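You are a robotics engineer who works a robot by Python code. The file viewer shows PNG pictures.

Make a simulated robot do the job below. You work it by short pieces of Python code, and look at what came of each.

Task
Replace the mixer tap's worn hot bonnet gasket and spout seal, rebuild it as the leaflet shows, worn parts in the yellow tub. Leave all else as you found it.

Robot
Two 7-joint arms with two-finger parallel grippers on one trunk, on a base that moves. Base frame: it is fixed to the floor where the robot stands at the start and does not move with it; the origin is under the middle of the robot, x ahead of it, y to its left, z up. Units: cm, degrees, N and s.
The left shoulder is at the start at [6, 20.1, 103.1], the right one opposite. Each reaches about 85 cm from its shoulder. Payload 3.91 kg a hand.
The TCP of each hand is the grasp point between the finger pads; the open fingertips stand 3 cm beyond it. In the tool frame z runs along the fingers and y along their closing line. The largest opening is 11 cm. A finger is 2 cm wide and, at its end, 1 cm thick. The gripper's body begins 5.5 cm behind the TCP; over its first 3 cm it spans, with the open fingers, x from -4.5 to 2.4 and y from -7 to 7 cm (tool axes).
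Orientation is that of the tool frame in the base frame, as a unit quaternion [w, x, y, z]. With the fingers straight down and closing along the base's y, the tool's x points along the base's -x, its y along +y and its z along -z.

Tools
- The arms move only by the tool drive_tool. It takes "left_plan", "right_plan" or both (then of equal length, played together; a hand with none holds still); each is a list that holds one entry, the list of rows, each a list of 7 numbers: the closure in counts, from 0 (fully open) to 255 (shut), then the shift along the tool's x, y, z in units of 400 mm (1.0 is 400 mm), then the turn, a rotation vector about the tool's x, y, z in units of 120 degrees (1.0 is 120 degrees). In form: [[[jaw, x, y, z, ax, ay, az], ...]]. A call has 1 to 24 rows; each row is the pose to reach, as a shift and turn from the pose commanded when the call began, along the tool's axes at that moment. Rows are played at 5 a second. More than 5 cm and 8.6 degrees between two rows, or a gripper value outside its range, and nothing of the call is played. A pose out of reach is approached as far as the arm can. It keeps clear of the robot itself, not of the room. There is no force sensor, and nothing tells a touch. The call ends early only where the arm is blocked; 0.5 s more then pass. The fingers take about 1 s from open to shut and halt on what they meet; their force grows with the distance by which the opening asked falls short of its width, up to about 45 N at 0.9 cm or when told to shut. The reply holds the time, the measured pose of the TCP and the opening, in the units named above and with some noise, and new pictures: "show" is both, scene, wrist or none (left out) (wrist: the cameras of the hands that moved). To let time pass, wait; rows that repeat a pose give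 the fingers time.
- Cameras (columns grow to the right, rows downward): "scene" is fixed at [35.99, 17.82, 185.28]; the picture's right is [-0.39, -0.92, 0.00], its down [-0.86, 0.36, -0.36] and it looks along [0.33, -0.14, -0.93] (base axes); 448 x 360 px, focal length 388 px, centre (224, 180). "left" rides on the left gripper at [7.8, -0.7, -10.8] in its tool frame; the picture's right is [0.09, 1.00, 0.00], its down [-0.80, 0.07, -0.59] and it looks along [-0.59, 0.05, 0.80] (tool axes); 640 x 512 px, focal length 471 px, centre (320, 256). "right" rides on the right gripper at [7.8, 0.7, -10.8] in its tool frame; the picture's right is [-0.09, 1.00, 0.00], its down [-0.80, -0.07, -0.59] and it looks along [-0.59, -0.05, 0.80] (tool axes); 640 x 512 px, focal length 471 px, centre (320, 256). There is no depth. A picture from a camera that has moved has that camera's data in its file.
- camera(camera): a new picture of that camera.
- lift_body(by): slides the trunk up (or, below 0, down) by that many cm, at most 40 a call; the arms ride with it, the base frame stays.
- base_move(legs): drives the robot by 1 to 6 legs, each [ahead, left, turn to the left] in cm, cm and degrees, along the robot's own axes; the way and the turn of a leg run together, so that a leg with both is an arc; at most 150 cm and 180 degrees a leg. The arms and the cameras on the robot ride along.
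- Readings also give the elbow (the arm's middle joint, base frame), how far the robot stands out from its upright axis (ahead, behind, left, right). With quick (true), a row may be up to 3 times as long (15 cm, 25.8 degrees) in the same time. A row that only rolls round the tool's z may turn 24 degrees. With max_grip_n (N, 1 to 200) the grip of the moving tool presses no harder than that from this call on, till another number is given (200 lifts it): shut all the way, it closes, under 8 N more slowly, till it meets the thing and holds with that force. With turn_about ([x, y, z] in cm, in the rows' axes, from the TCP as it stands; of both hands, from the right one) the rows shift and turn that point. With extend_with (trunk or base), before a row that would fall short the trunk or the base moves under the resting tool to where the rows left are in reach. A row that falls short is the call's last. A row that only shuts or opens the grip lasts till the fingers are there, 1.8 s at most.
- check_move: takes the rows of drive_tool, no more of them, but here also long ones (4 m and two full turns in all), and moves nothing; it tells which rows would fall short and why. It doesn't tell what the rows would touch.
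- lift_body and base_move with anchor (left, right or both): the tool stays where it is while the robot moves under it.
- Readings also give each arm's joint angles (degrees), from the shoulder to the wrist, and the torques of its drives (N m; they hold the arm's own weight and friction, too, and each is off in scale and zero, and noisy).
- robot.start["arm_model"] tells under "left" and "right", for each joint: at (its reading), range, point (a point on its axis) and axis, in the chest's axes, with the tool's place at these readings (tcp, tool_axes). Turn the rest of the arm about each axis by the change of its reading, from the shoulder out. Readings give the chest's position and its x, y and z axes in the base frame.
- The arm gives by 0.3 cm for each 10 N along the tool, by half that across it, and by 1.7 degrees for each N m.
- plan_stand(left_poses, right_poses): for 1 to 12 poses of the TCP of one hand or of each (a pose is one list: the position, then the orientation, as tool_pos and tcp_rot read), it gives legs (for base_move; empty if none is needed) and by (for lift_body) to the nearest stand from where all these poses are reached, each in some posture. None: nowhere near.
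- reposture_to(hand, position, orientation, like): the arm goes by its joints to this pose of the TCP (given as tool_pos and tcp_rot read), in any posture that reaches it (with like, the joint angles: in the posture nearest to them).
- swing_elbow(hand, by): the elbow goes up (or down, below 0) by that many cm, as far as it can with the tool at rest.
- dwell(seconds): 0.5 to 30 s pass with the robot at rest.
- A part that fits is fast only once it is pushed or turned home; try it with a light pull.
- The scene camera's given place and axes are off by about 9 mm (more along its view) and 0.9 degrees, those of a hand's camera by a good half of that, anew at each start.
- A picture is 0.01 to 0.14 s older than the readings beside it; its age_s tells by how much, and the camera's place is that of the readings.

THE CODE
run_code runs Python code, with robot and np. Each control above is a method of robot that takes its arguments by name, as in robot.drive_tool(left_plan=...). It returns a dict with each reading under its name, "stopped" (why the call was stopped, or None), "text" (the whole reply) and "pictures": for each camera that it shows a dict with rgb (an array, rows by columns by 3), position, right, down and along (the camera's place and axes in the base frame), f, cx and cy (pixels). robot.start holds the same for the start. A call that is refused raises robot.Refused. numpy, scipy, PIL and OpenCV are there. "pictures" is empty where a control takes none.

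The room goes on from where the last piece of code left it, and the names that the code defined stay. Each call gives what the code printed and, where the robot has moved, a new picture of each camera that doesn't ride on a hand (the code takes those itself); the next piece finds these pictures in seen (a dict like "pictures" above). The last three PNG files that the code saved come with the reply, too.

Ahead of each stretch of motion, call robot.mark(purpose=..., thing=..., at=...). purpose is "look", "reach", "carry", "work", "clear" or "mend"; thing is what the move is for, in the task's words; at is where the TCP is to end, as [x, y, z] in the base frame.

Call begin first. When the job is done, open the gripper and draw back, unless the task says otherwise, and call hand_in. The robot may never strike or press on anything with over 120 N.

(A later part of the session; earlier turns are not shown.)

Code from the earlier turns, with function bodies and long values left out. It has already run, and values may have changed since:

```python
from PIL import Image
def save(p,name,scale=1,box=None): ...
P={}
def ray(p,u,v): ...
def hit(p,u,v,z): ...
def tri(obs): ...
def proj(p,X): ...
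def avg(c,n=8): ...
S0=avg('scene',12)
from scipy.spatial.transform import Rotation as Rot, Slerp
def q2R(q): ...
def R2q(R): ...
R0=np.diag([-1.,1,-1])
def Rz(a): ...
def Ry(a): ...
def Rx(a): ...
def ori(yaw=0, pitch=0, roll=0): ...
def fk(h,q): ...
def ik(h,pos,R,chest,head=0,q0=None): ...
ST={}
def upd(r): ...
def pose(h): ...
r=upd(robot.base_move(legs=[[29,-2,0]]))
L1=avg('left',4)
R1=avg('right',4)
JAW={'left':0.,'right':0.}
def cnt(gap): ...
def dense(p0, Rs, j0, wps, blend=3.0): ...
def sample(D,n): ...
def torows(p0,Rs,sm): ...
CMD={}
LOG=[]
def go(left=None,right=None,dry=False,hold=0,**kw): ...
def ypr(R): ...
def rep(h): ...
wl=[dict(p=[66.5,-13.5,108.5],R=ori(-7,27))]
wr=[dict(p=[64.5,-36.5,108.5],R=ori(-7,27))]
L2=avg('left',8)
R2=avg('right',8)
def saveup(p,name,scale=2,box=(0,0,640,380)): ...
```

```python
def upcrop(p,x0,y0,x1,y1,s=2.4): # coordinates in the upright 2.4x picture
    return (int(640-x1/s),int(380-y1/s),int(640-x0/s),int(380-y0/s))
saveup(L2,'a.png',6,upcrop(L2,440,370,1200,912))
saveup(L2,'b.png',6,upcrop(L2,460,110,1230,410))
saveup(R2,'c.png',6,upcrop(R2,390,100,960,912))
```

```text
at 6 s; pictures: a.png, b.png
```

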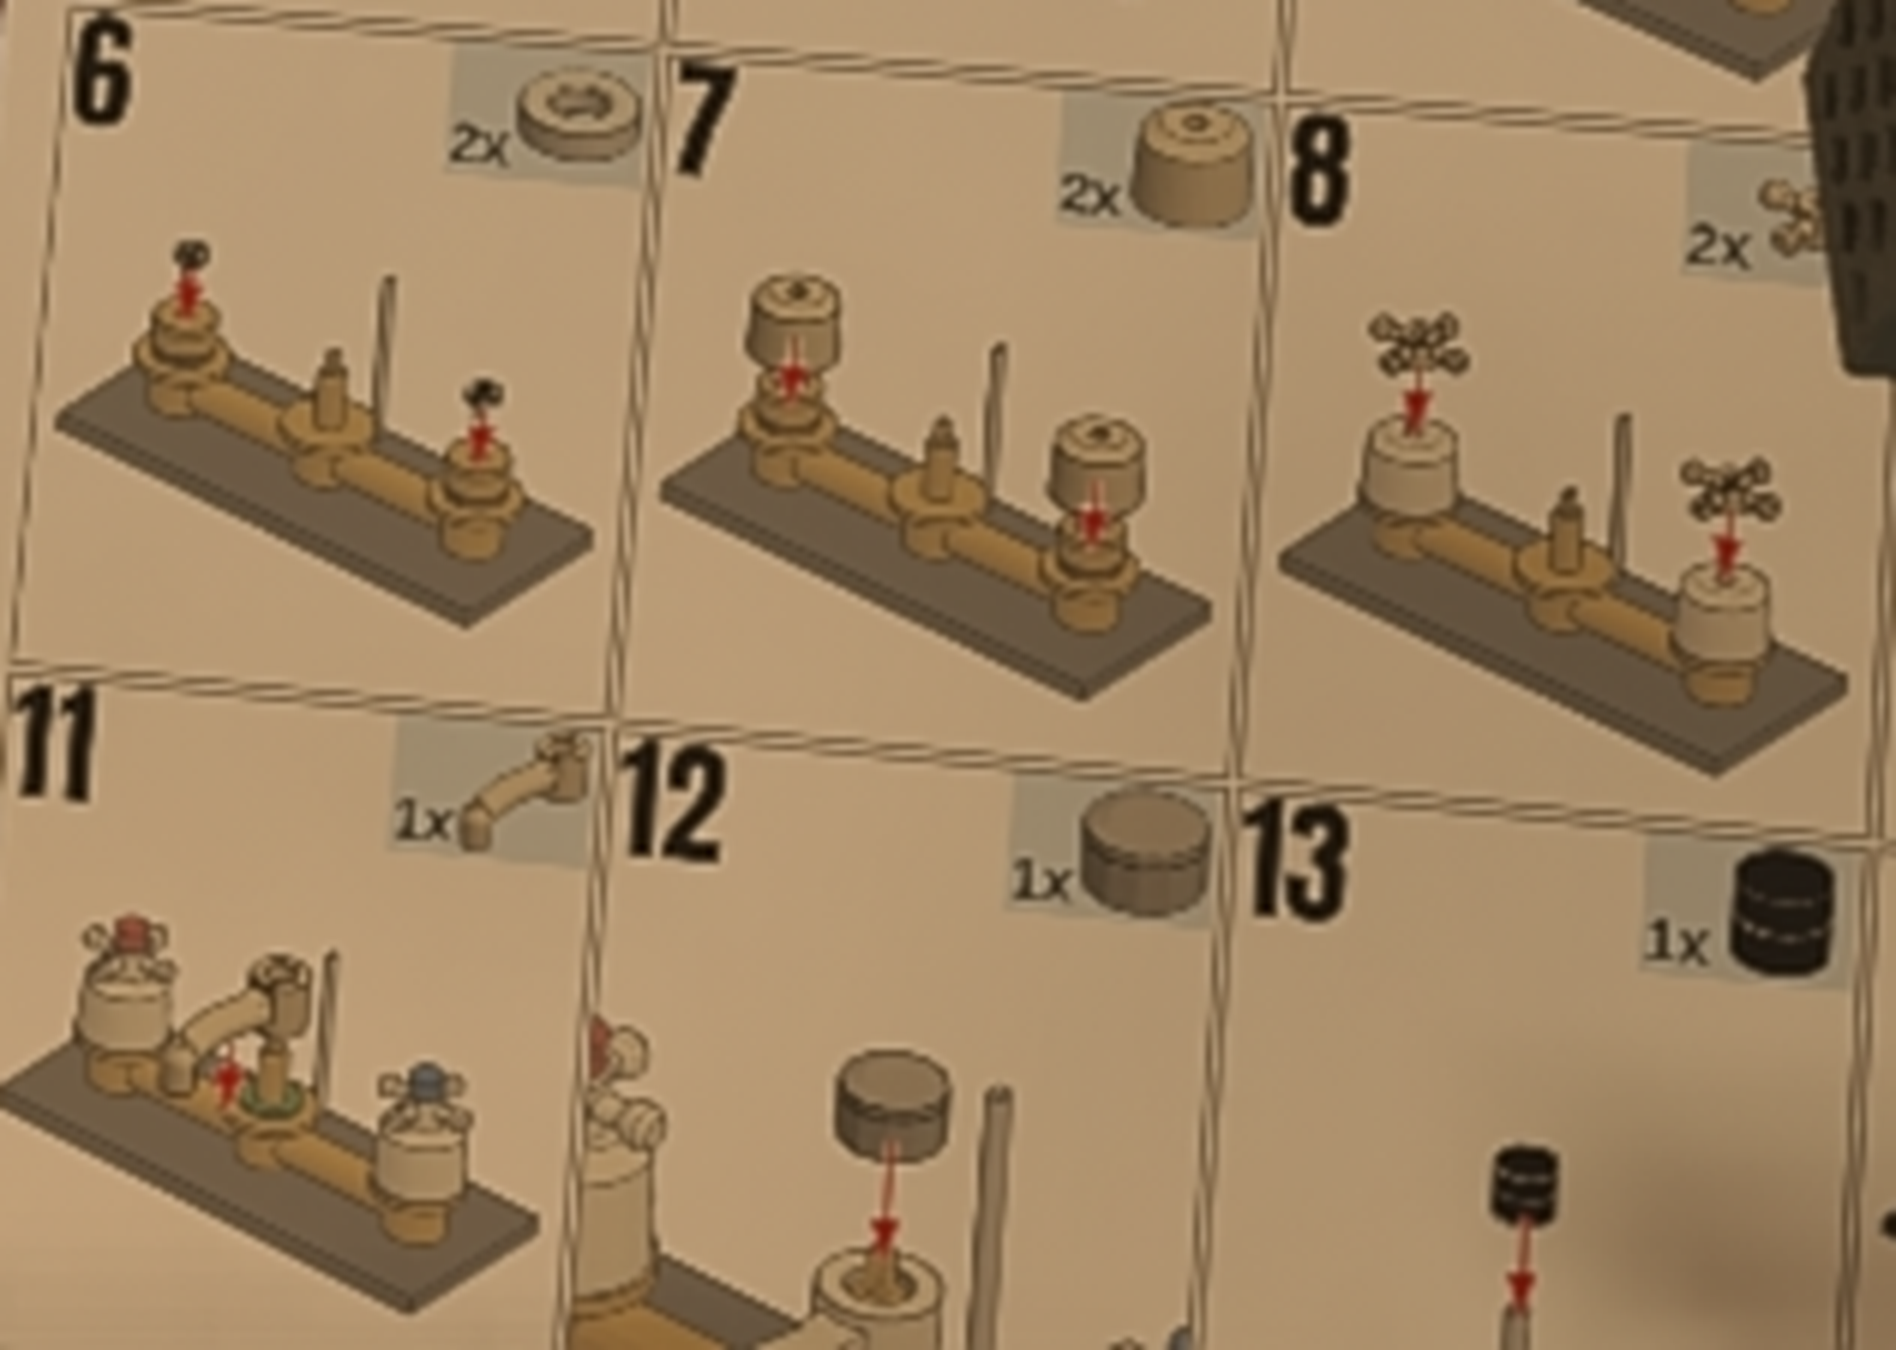

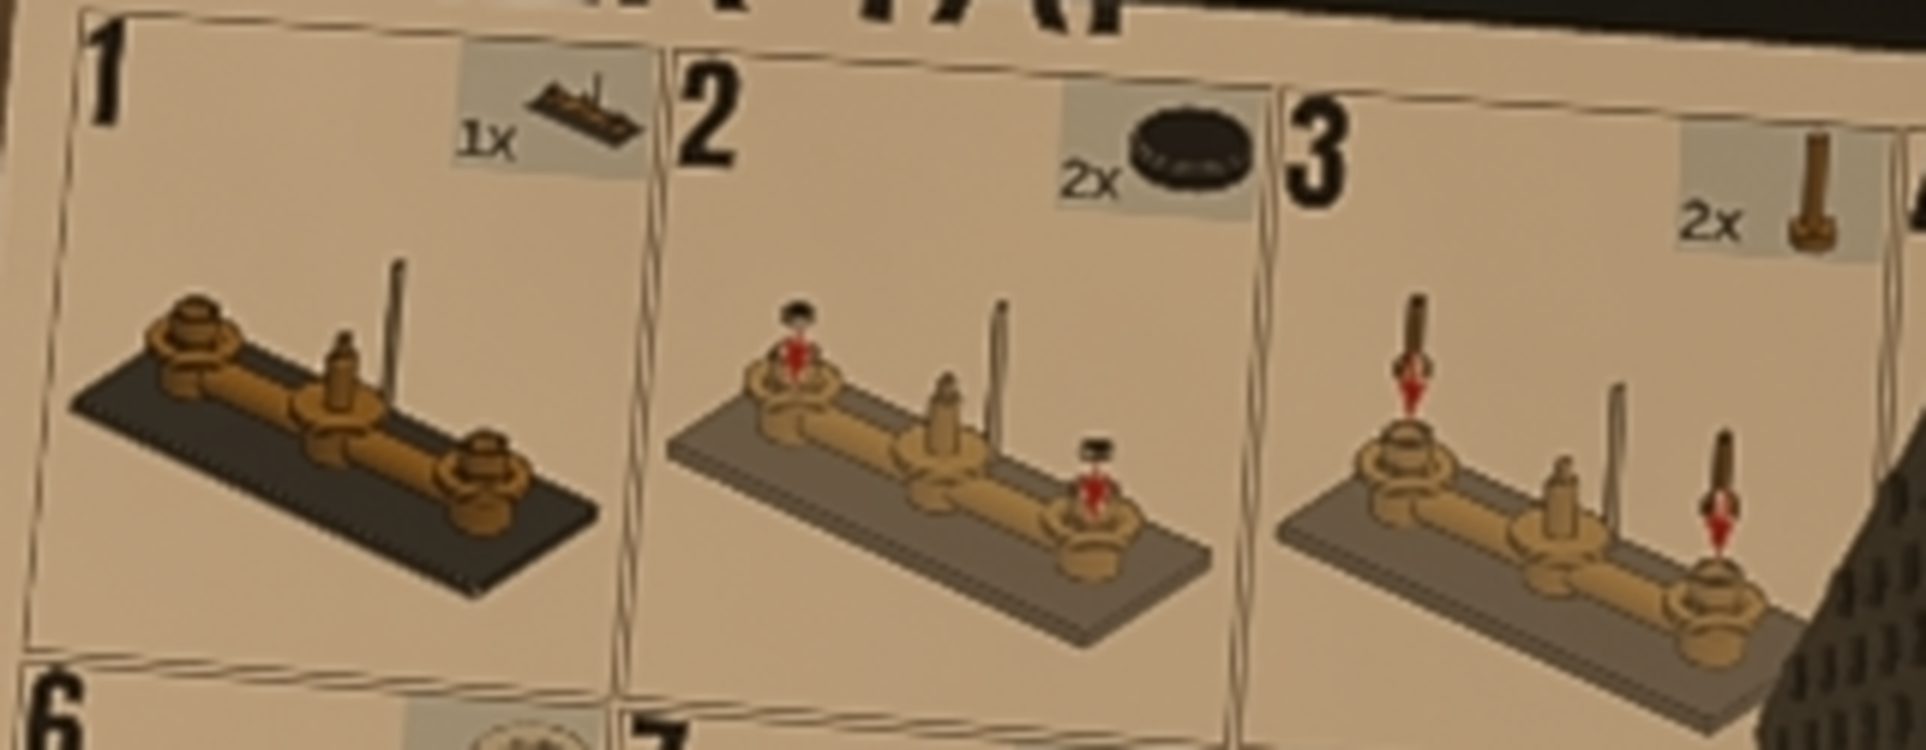

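View /workdir/runs/start0/c.png

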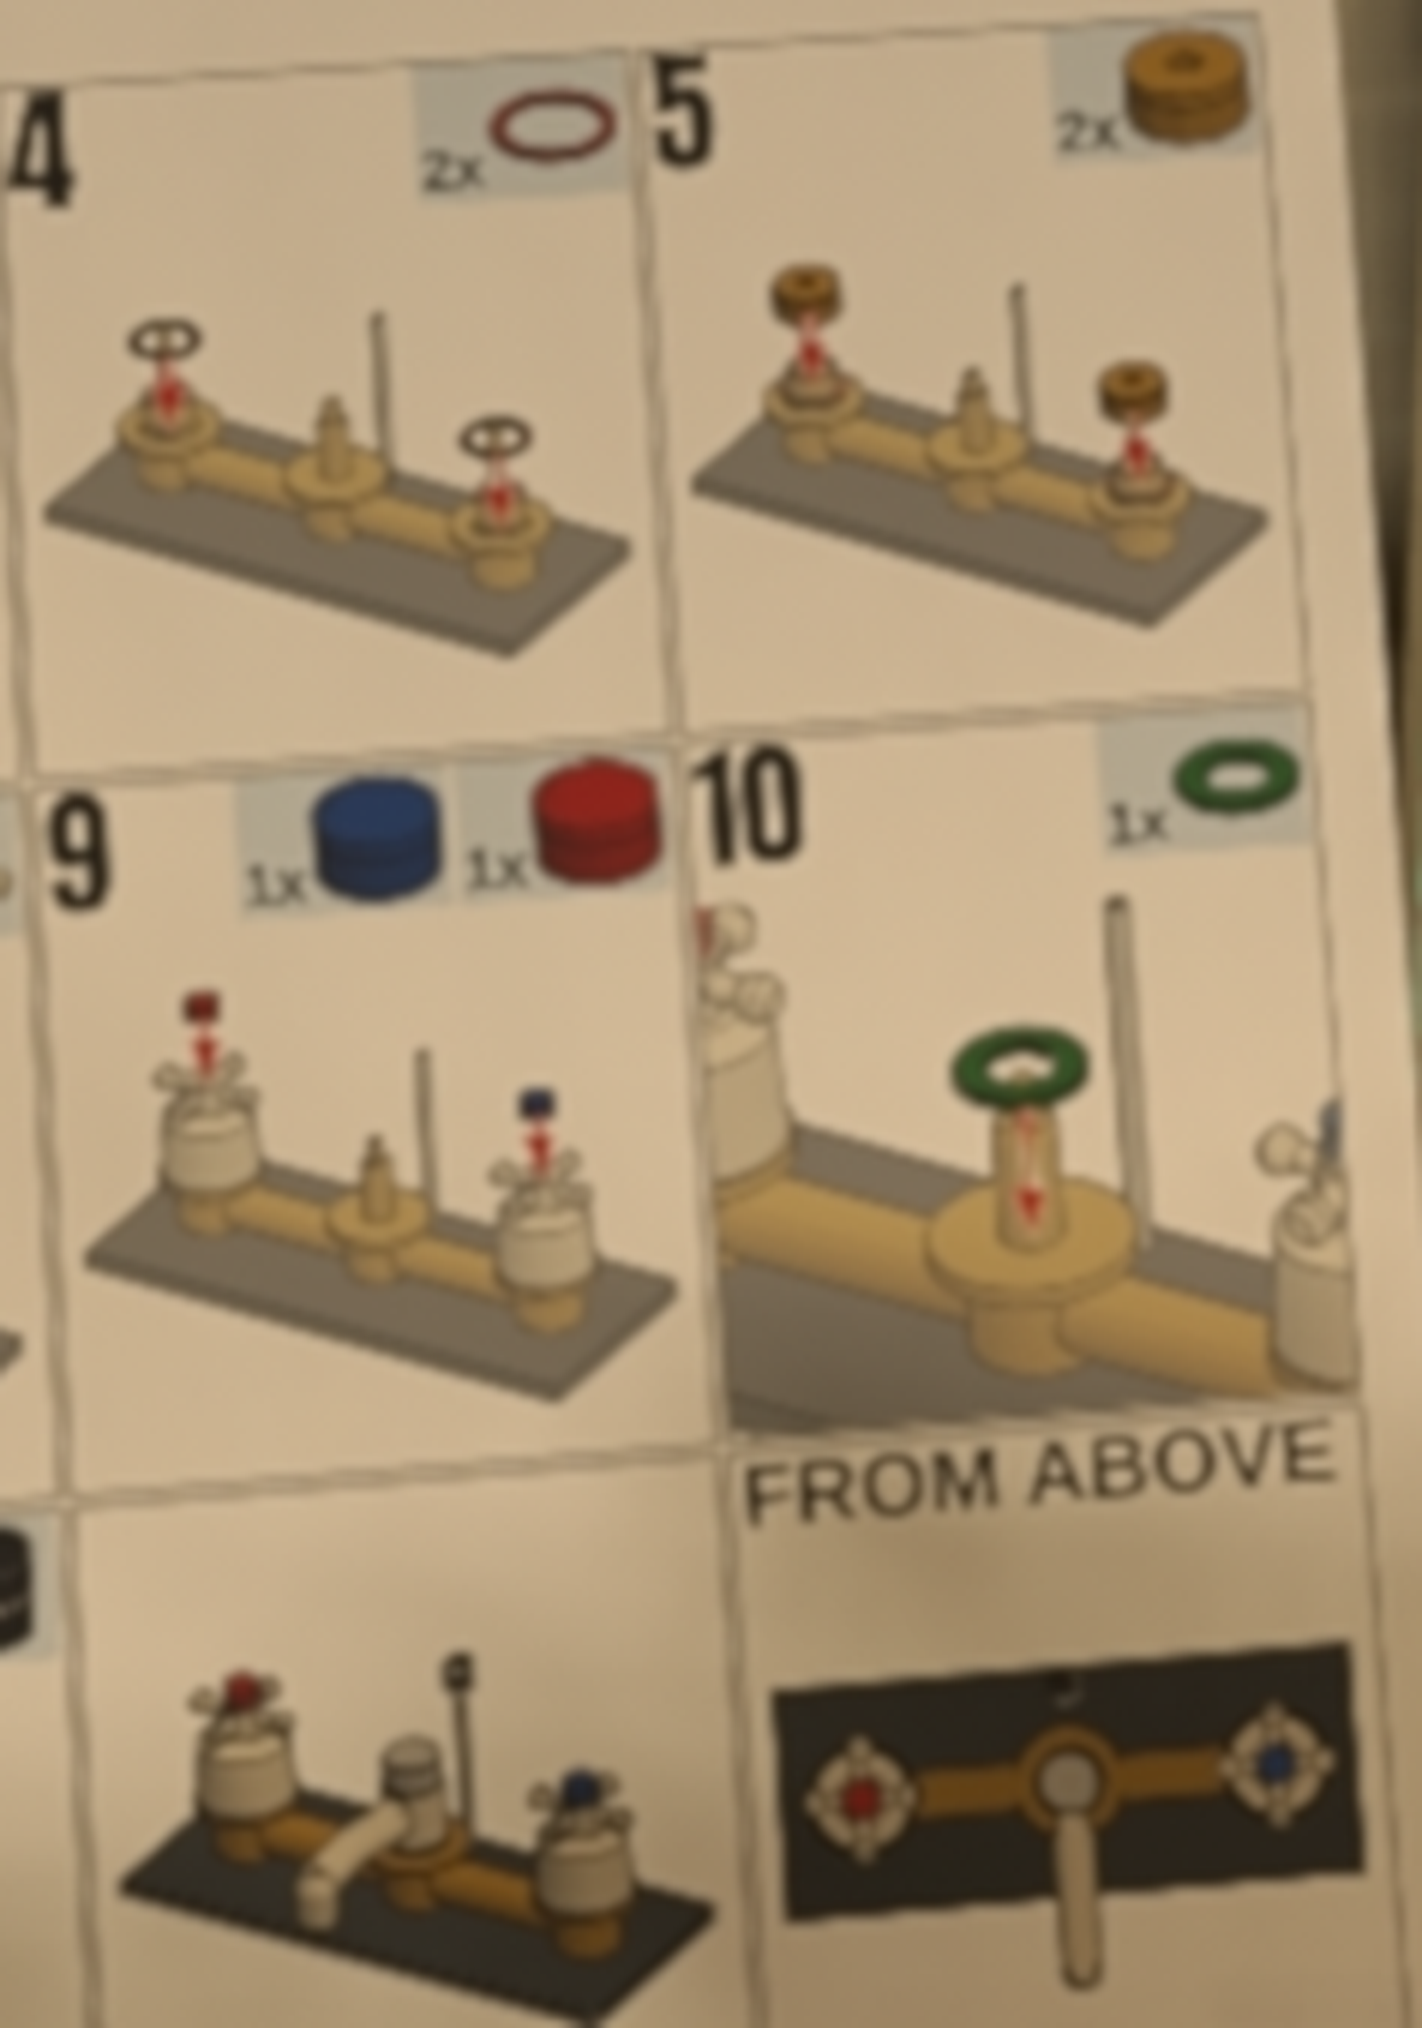

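```python
print('blue',tri([(S0,1030/3,459/3),(R1,471,223)]))
print('F',tri([(S0,1022/3,535/3),(R1,444,97)]))
print('plateFR',tri([(S0,1064/3,532/3),(R1,383,79)]))
print('green',tri([(S0,337/3,590/3),(L1,337,195)]))
print('red',tri([(S0,232/3,580/3),(L1,433,251)]))
CAM0={'left':np.array([7.8,-.7,-10.8]),'right':np.array([7.8,.7,-10.8])}
def fakecam(h,pos,R):
    p0,Rr=pose(h);c=robot.camera(camera=h)['pictures'][h]
    o=dict(f=c['f'],cx=c['cx'],cy=c['cy'],position=np.array(pos)+R@Rr.T@(c['position']-p0))
    for k in('right','down','along'): o[k]=R@Rr.T@c[k]
    return o
ch=np.array(ST['chest position'])
for pos,yaw,pit in(([53,-31,96],55,48),([54,-33,96],60,45),([55,-35,97],62,42),([51,-30,95],50,50)):
    R=ori(yaw,pit);q,e,el=ik('right',pos,R,ch,0,ST['right_joint angles']);c=fakecam('right',pos,R)
    print(pos,yaw,pit,q.round(),round(e,2),el,c['position'],[proj(c,X).round() for X in([64.5,-9,84],[64.5,-9,96],[64.5,-19,84],[64.5,-19,94])])
```

```text
blue (array([ 65.  , -29.52,  89.83]), [0.5288180812011883, 0.5288180812011752])
F (array([ 61.11, -29.34,  80.45]), [0.6081321038558524, 0.6081321038558631])
plateFR (array([ 59.77, -33.31,  80.2 ]), [0.5087669971888377, 0.5087669971888369])
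green (array([77.47, 32.21, 87.85]), [0.20436884436620026, 0.204368844366214])
red (array([86.36, 42.1 , 79.46]), [0.6435801127246524, 0.64358011272466])
[53, -31, 96] 55 48 [-43. -62. -64. 137. -32.  59. -61.] 0.0 [ 13.28 -46.97 110.86] [ 44.86 -41.58  97.47] [array([368., 136.]), array([379., 281.]), array([286., 100.]), array([295., 250.])]
[54, -33, 96] 60 45 [-49. -60. -66. 131. -33.  64. -64.] 0.0 [ 15.73 -48.77 111.4 ] [ 46.86 -44.16  98.16] [array([365., 160.]), array([376., 298.]), array([296., 122.]), array([304., 265.])]
[55, -35, 97] 62 42 [-52. -57. -66. 126. -32.  68. -66.] 0.0 [ 17.46 -49.46 112.86] [ 48.31 -46.29  99.85] [array([374., 171.]), array([386., 303.]), array([315., 131.]), array([324., 266.])]
[51, -30, 95] 50 50 [-36. -67. -63. 142. -34.  57. -60.] 0.0 [  9.78 -43.89 109.27] [ 41.94 -39.86  96.  ] [array([367., 136.]), array([378., 282.]), array([276., 108.]), array([285., 258.])]
at 6 s; pictures: none, as the robot has not moved
```

```python
MOUNT={}
def snap(h,n=4):
    rs=[robot.camera(camera=h) for i in range(n)];ps=[r['pictures'][h] for r in rs]
    p=dict(ps[-1]);p['rgb']=np.mean([q['rgb'].astype(float) for q in ps],0).round().astype(np.uint8)
    for k in['position','right','down','along']: p[k]=np.mean([q[k] for q in ps],0)
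    p['h']=h;p['st']=dict(ST);p['keys']=list(rs[-1].keys())
    return p
t=snap('left',2);print(t['keys'])
for h,p in(('left',L2),('right',R2)):
    p['h']=h;p['st']=dict(ST)
    a,R=pose(h);print(h,R.T@(p['position']-a),(R.T@np.array([p['right'],p['down'],p['along']]).T).T.round(4).tolist())
    print([robot.camera(camera=h)['pictures'][h]['position'].tolist() for i in range(3)])
wl=[dict(p=[65,-9.5,99],R=ori(0,0),gap=7)];wr=[dict(p=[54,-33,97],R=ori(60,44))]
go(wl,wr,dry=True);
```

```text
['stopped', 'text', 'taken', 'pictures']
left [  7.73  -0.69 -10.92] [[0.0894, 0.996, -0.0017], [-0.8002, 0.0707, -0.5957], [-0.5931, 0.0545, 0.8033]]
[[54.98, -12.71, 114.81], [54.98, -12.71, 114.81], [54.98, -12.71, 114.81]]
right [  7.83   0.6  -10.89] [[-0.0881, 0.9961, 0.0001], [-0.8015, -0.0709, -0.5936], [-0.5913, -0.0525, 0.8047]]
[[52.96, -34.38, 114.57], [52.96, -34.38, 114.57], [52.96, -34.38, 114.57]]
rows 10
every row is in reach
at 6 s; pictures: scene
```

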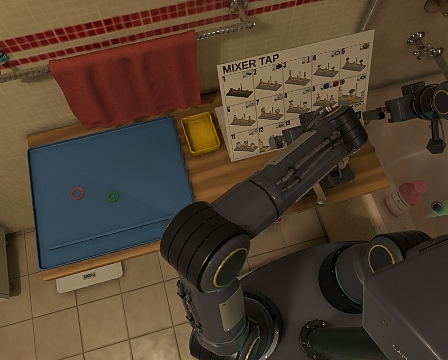

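```python
robot.mark(purpose='reach',thing='red hot button',at=[65,-9.5,99])
go(wl,wr)
L3=snap('left',6);R3=snap('right',6)
for h,p in(('left',L3),('right',R3)):
    a,R=pose(h);print(h,R.T@(p['position']-a),(R.T@np.array([p['right'],p['down'],p['along']]).T).T.round(4).tolist())
save(L3,'l.png',2,(0,0,640,400));save(R3,'r.png',2,(0,0,640,400))
```

```text
STOPPED stopped in row 8 (right hand): the arm was blocked; the commanded pose is now the measured one
t: 8.3
left_tool_pos: [65.59, -10.91, 102.45]
left_tcp_rot: [0.084, 0.019, 0.996, -0.003]
left_finger_gap: 7.6
left_joint angles: [-39.3, 34.6, 16.5, 95.0, -31.6, 65.8, 66.9]
left_joint torques: [-4.09, -9.33, 3.92, -6.72, -0.18, 0.09, 0.0]
left_elbow: [50.06, 16.21, 133.67]
right_tool_pos: [57.77, -34.18, 101.05]
right_tcp_rot: [0.305, -0.287, 0.901, 0.118]
right_finger_gap: 11.03
right_joint angles: [-9.6, -25.1, -41.5, 130.2, 4.6, 47.4, -75.5]
right_joint torques: [0.37, 1.39, 2.41, -4.65, 0.46, -0.13, 0.08]
right_elbow: [20.83, -35.04, 131.04]
left joints allow a turn about the tool's z of: [260.0, -140.0]
right joints allow a turn about the tool's z of: [280.0, -170.0]
trunk travel left (down, up): [-47.5, 11.5]
robot x, y, heading: [29.01, -2.04, -0.3]
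stands out: [40.1, 28.7, 29.8, 46.3]
chest position: [29.13, -2.19, 103.09]
chest axes: [[1.0, -0.0034, -0.0007], [0.0034, 1.0, 0.0006], [0.0007, -0.0006, 1.0]]
stopped in row 8 (right hand): the arm was blocked; the commanded pose is now the measured one
left t 8.3 pos [ 65.59 -10.91 102.45] ypr [-2.17  9.64 -0.16] gap 7.6 err None q [-39.  35.  16.  95. -32.  66.  67.] tq [-4.09, -9.33, 3.92, -6.72, -0.18, 0.09, 0.0]
right t 8.3 pos [ 57.77 -34.18 101.05] ypr [34.39 38.07  2.73] gap 11.03 err None q [-10. -25. -42. 130.   5.  47. -76.] tq [0.37, 1.39, 2.41, -4.65, 0.46, -0.13, 0.08]
left [  7.75  -0.47 -10.92] [[0.088, 0.9962, 0.0012], [-0.8021, 0.0717, -0.5929], [-0.5908, 0.0512, 0.8053]]
right [  8.     0.61 -10.9 ] [[-0.0883, 0.9961, -0.0022], [-0.8024, -0.0723, -0.5924], [-0.5902, -0.0506, 0.8057]]
at 8 s; pictures: scene, l.png, r.png
```

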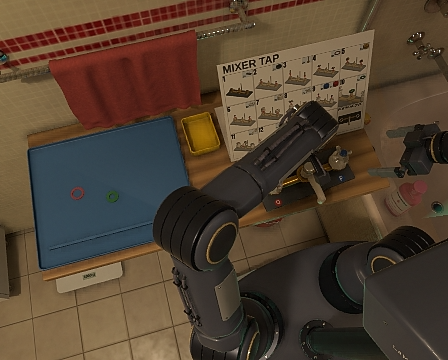

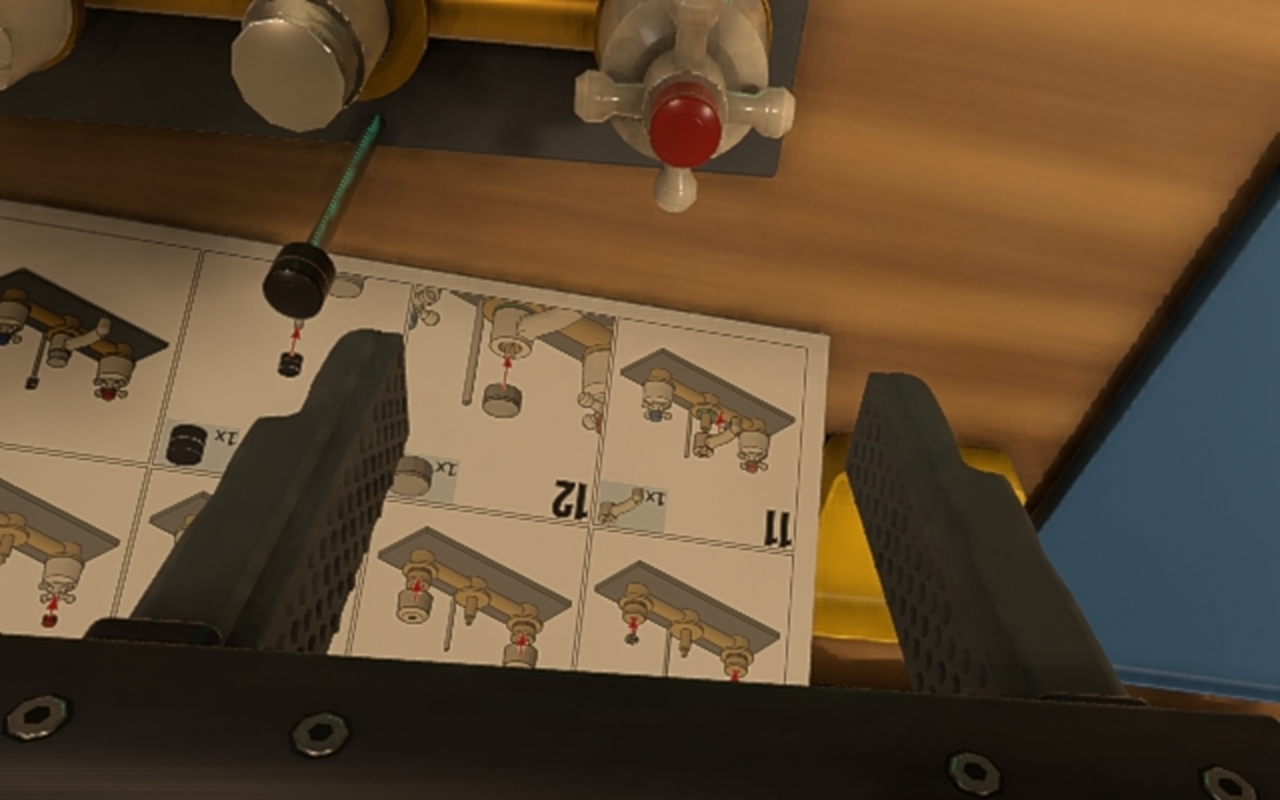

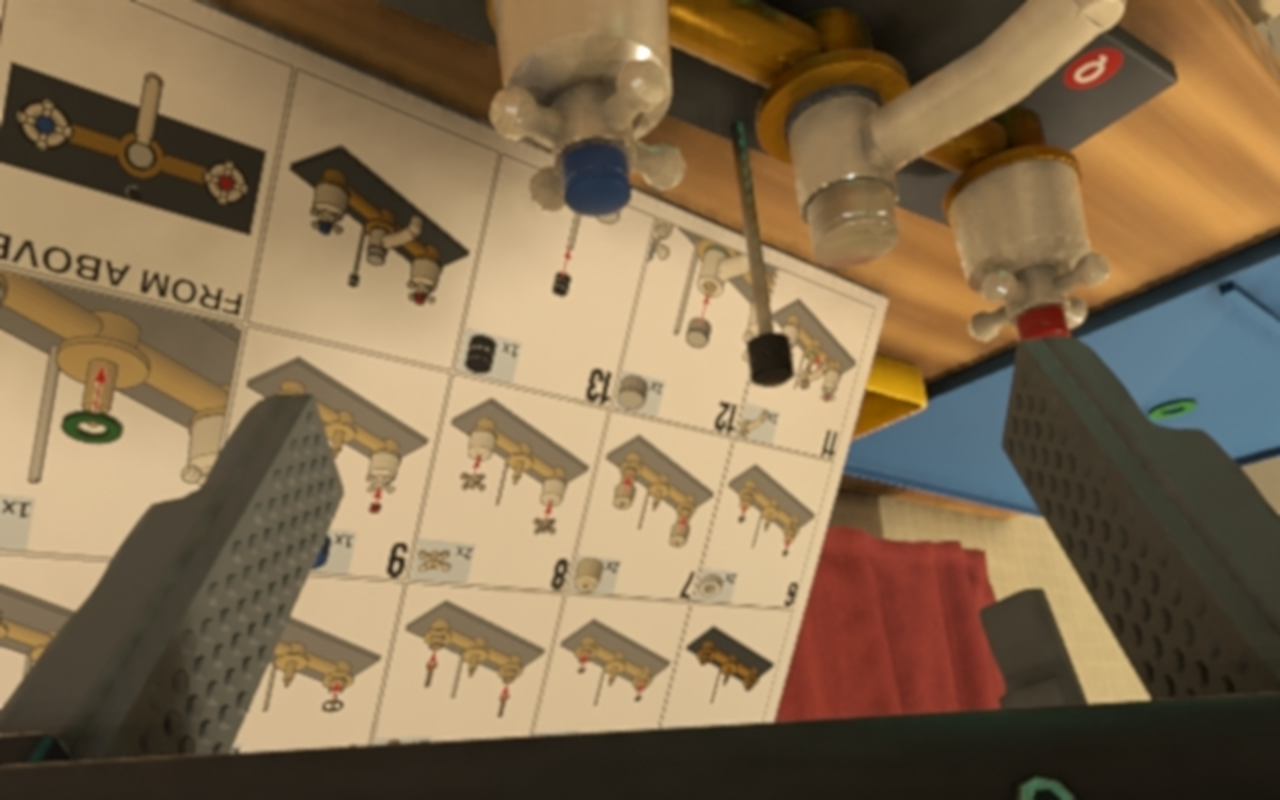

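```python
S1=avg('scene',8)
save(S1,'s.png',5,(320,0,448,360))
print([ (n,hit(P['right'],u,v,z)) for n,u,v,z in(('a',250,20,57),('b',255,250,57))])
print(hit(S0,1090/3,585/3,57),hit(S0,1270/3,1000/3,57))
print(tri([(S0,1110/3,45/3),(R2,640-1000/2.4,380-100/2.4)]))
q=ST['right_joint angles'];a,b,pts=fk('right',q);print([ (x+ST['chest position']).round(1) for x in pts],a+ST['chest position'])
```

```text
[('a', array([ 31.01, -42.59,  57.  ])), ('b', array([ 60.49, -47.15,  57.  ]))]
[ 57.42 -43.93  57.  ] [ 11.11 -38.22  57.  ]
(array([ 96.03, -52.17, 100.25]), [0.28015462347378317, 0.2801546234737656])
[array([ 35. , -16.8,  88. ]), array([ 35. , -22.3, 103.1]), array([ 30.8, -26.1, 111.5]), array([ 20.8, -35.1, 131. ]), array([ 29.5, -37.3, 126.6]), array([ 47.9, -42.2, 117.1]), array([ 51.2, -39.4, 111.6])] [ 57.68 -34.17 101.01]
at 8 s; pictures: s.png
```

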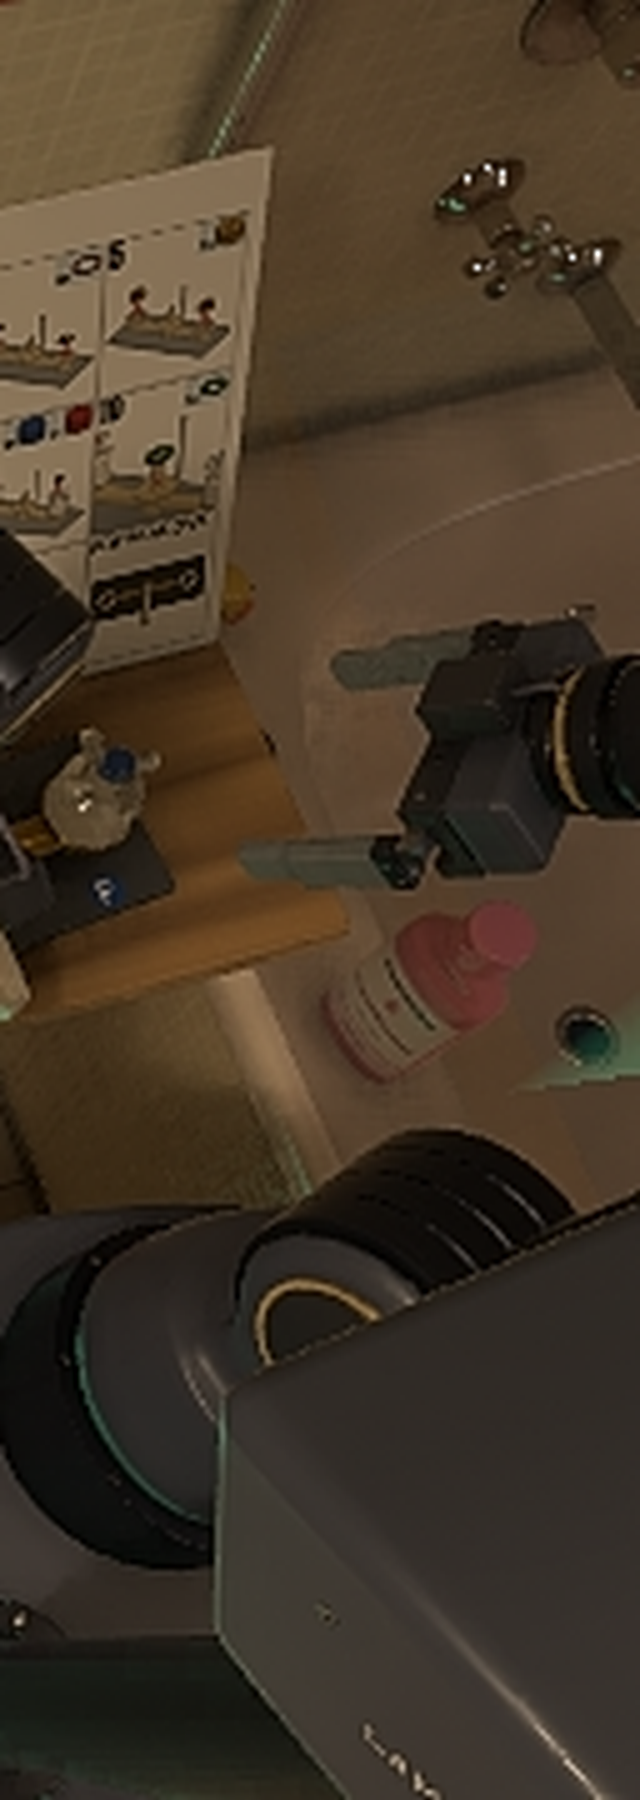

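```python
ch=np.array(ST['chest position'])
for pos,yaw,pit in(([55,-31.5,98],30,33),([56,-31,98],28,33),([56.5,-31.5,97],28,32)):
    R=ori(yaw,pit);q,e,el=ik('right',pos,R,ch,0,ST['right_joint angles']);c=fakecam('right',pos,R)
    print(pos,yaw,pit,q.round(),round(e,2),el,fk('right',q)[2][5]+ch,c['position'],[proj(c,X).round() for X in([65,-9.5,83],[65,-9.5,96],[65,-19.5,83],[65,-19.5,94])])
print('red btn',tri([(L3,686/2,131/2),(R3,1043/2,332/2)]))
print('cap',tri([(L3,288/2,76/2),(R3,853/2,240/2)]))
print('knob',tri([(L3,294/2,291/2),(R3,772/2,374/2)]))
print('rod foot',tri([(L3,378/2,120/2),(R3,739/2,125/2)]))
print('leaf',tri([(L3,829/2,336/2),(R3,888/2,298/2)]))
```

```text
[55, -31.5, 98] 30 33 [  1. -28. -29. 141.  -2.  38. -64.] 0.0 [ 18.93 -32.32 131.12] [ 45.33 -37.09 115.19] [ 43.75 -37.29 102.78] [array([510., 151.]), array([547., 315.]), array([404., 121.]), array([425., 273.])]
[56, -31, 98] 28 33 [  1. -27. -27. 142.  -2.  35. -60.] 0.0 [ 19.88 -32.45 131.6 ] [ 46.14 -36.25 115.19] [ 44.55 -36.39 102.78] [array([527., 138.]), array([568., 309.]), array([414., 108.]), array([437., 265.])]
[56.5, -31.5, 97] 28 32 [ -0. -23. -30. 141.  -2.  33. -62.] 0.0 [ 21.54 -33.07 132.2 ] [ 46.91 -36.61 114.38] [ 45.13 -36.85 102.  ] [array([539., 153.]), array([585., 327.]), array([427., 123.]), array([453., 284.])]
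red btn (array([65.77, -9.81, 89.84]), [0.08693887281195722, 0.08693887281194723])
cap (array([ 65.66, -19.59,  88.35]), [0.04049075307675764, 0.040490753076749424])
knob (array([ 70.13, -19.69,  91.14]), [0.09864238317648419, 0.09864238317650274])
rod foot (array([ 70.09, -19.7 ,  80.69]), [0.01006942304660178, 0.010069423046610296])
leaf (array([78.01, -2.96, 80.52]), [0.06350863641342416, 0.06350863641340014])
at 8 s; pictures: none, as the robot has not moved
```

```python
CMD.clear()
robot.mark(purpose='mend',thing='right arm off the shower screen; left hand on to the red hot button',at=[65.8,-9.8,96])
wl=[dict(p=[65.8,-9.8,96],R=ori(0,0),gap=4.0,v=3,w=5)];wr=[dict(p=[55.5,-31.3,97.7],R=ori(30,33),gap=0.3,v=2,w=4)]
go(wl,wr)
print(ST['stands out'],ST['right_elbow'])
L4=snap('left',6);R4=snap('right',6)
for h,p in(('left',L4),('right',R4)):
    a,R=pose(h);print(h,R.T@(p['position']-a),(R.T@np.array([p['right'],p['down'],p['along']]).T).T.round(4).tolist())
save(L4,'l.png',2,(0,0,640,400));save(R4,'r.png',2,(0,0,640,400))
```

```text
left t 10.0 pos [65.8  -9.7  96.07] ypr [-0.23 -0.11 -0.34] gap 4.0 err [0.   0.1  0.07] q [-34.  41.  16.  96. -27.  62.  64.] tq [-4.67, -10.84, 4.17, -5.71, -0.02, 0.15, 0.04]
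right t 10.0 pos [ 55.49 -31.26  97.67] ypr [29.96 32.98  0.08] gap 0.35 err [-0.01  0.04 -0.03] q [ -0. -27. -30. 142.  -2.  37. -64.] tq [0.01, 1.65, 1.99, -4.71, 0.42, -0.2, -0.01]
[41.8, 28.7, 29.7, 40.8] [19.49, -32.79, 131.42]
left [  7.91  -0.75 -10.9 ] [[0.0905, 0.9959, -0.0018], [-0.7987, 0.0715, -0.5973], [-0.5948, 0.0554, 0.802]]
right [  7.82   0.81 -10.83] [[-0.0868, 0.9962, -0.0017], [-0.802, -0.0709, -0.593], [-0.5909, -0.0501, 0.8051]]
at 10 s; pictures: scene, l.png, r.png
```

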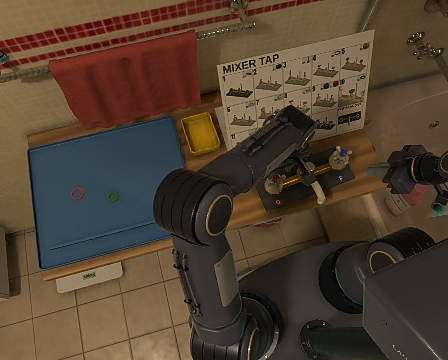

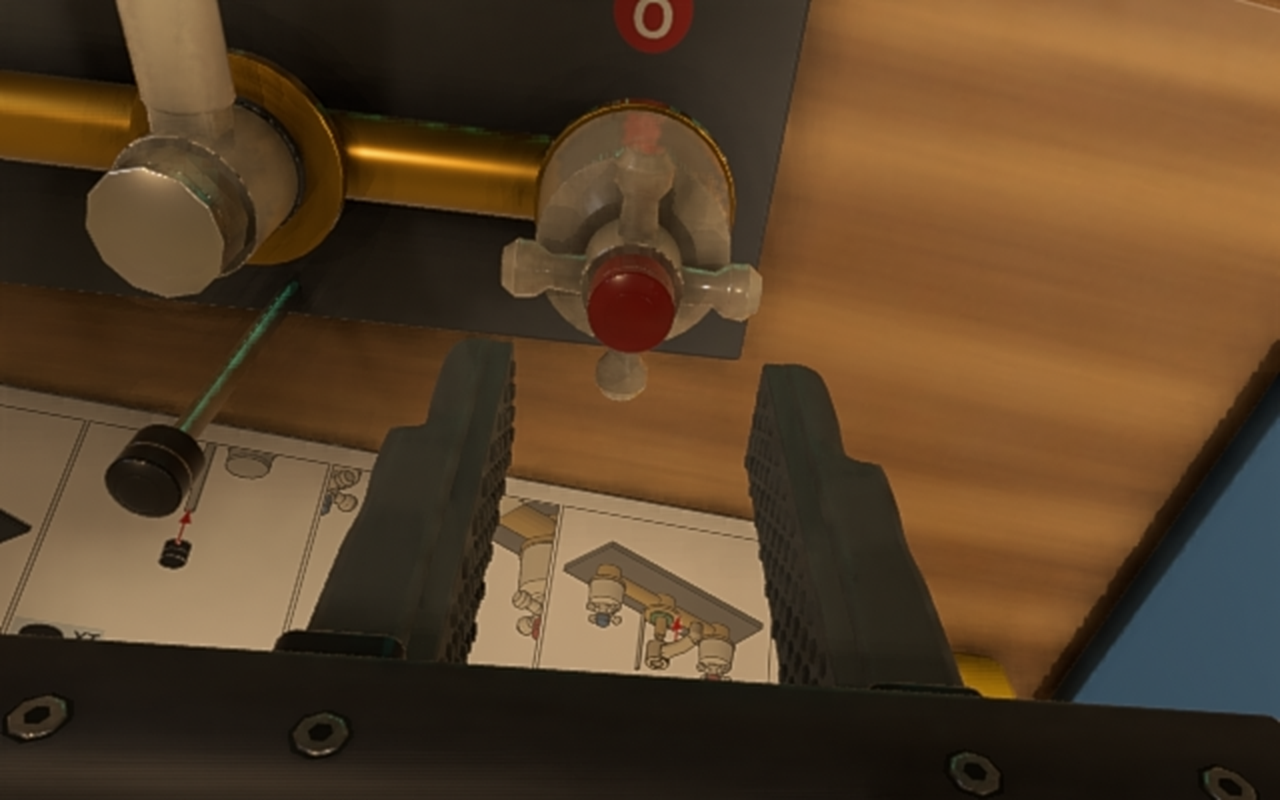

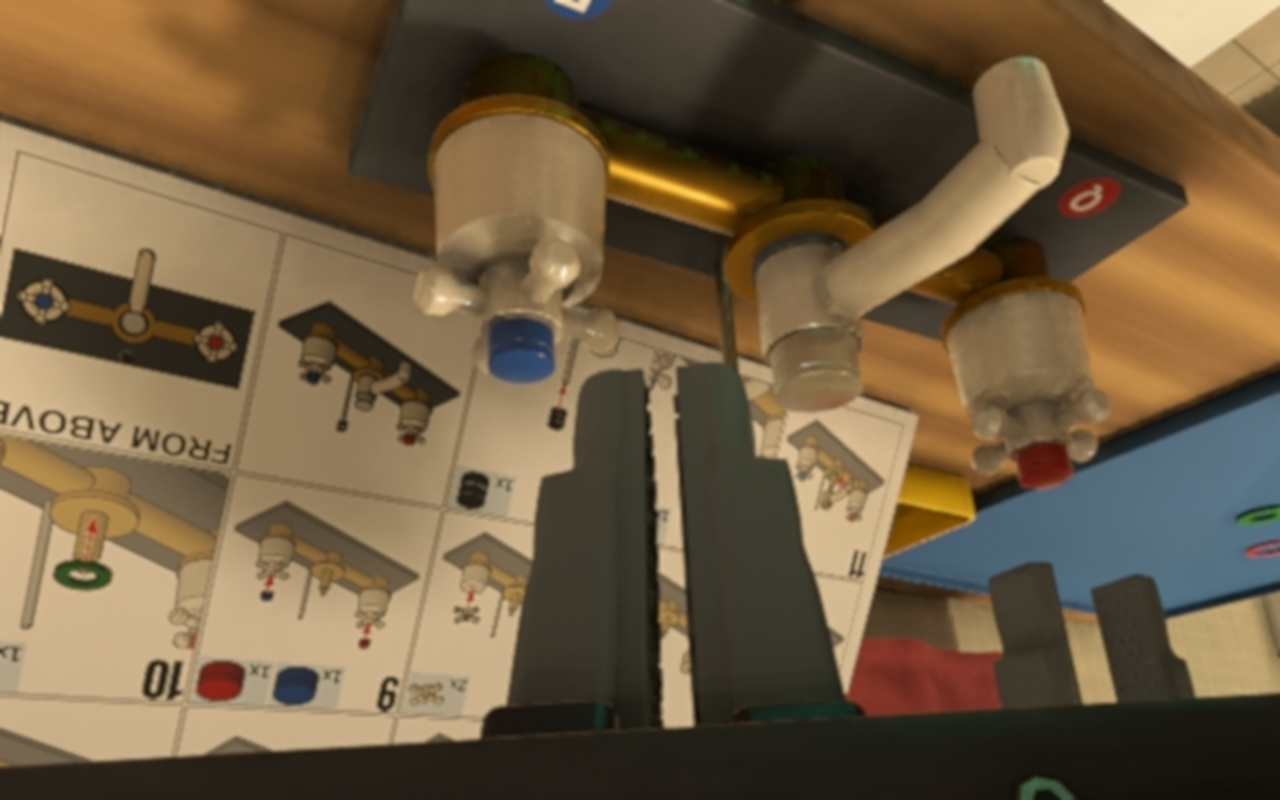

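```python
from PIL import ImageDraw
def zoom(p,box,s=8,gain=1.0,pts=None,lines=None,gamma=1.0):
    x0,y0,x1,y1=box
    a=np.clip(255*(np.clip(p['rgb'].astype(float)*gain/255,0,1))**gamma,0,255).astype(np.uint8)
    im=Image.fromarray(a).crop(box).resize(((x1-x0)*s,(y1-y0)*s),Image.BICUBIC);d=ImageDraw.Draw(im)
    for x in range((x0//10+1)*10,x1,10):
        d.line([((x-x0)*s,0),((x-x0)*s,8)],fill=(255,255,0));d.text(((x-x0)*s-8,10),str(x),fill=(255,255,0))
    for y in range((y0//10+1)*10,y1,10):
        d.line([(0,(y-y0)*s),(8,(y-y0)*s)],fill=(255,255,0));d.text((10,(y-y0)*s-5),str(y),fill=(255,255,0))
    for u,v in (pts if pts is not None else []):
        X,Y=(u-x0)*s,(v-y0)*s;d.line([(X-4,Y),(X+4,Y)],fill=(0,255,255));d.line([(X,Y-4),(X,Y+4)],fill=(0,255,255))
    for ln in (lines or []):
        for u,v in ln:
            X,Y=(u-x0)*s,(v-y0)*s;d.ellipse([X-1,Y-1,X+1,Y+1],fill=(0,255,0))
    return im
def side(ims,name):
    W=sum(i.width for i in ims);H=max(i.height for i in ims);o=Image.new('RGB',(W,H));x=0
    for i in ims:o.paste(i,(x,0));x+=i.width
    o.save(name)
zoom(L4,(210,40,430,250),6,1.5).save('a.png')
zoom(R4,(460,110,610,360),6,1.3).save('b.png')
side([zoom(L1,(110,150,170,230),10,1.5),zoom(L1,(460,180,520,260),10,1.5)],'c.png')
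```

```text
at 10 s; pictures: a.png, b.png, c.png
```

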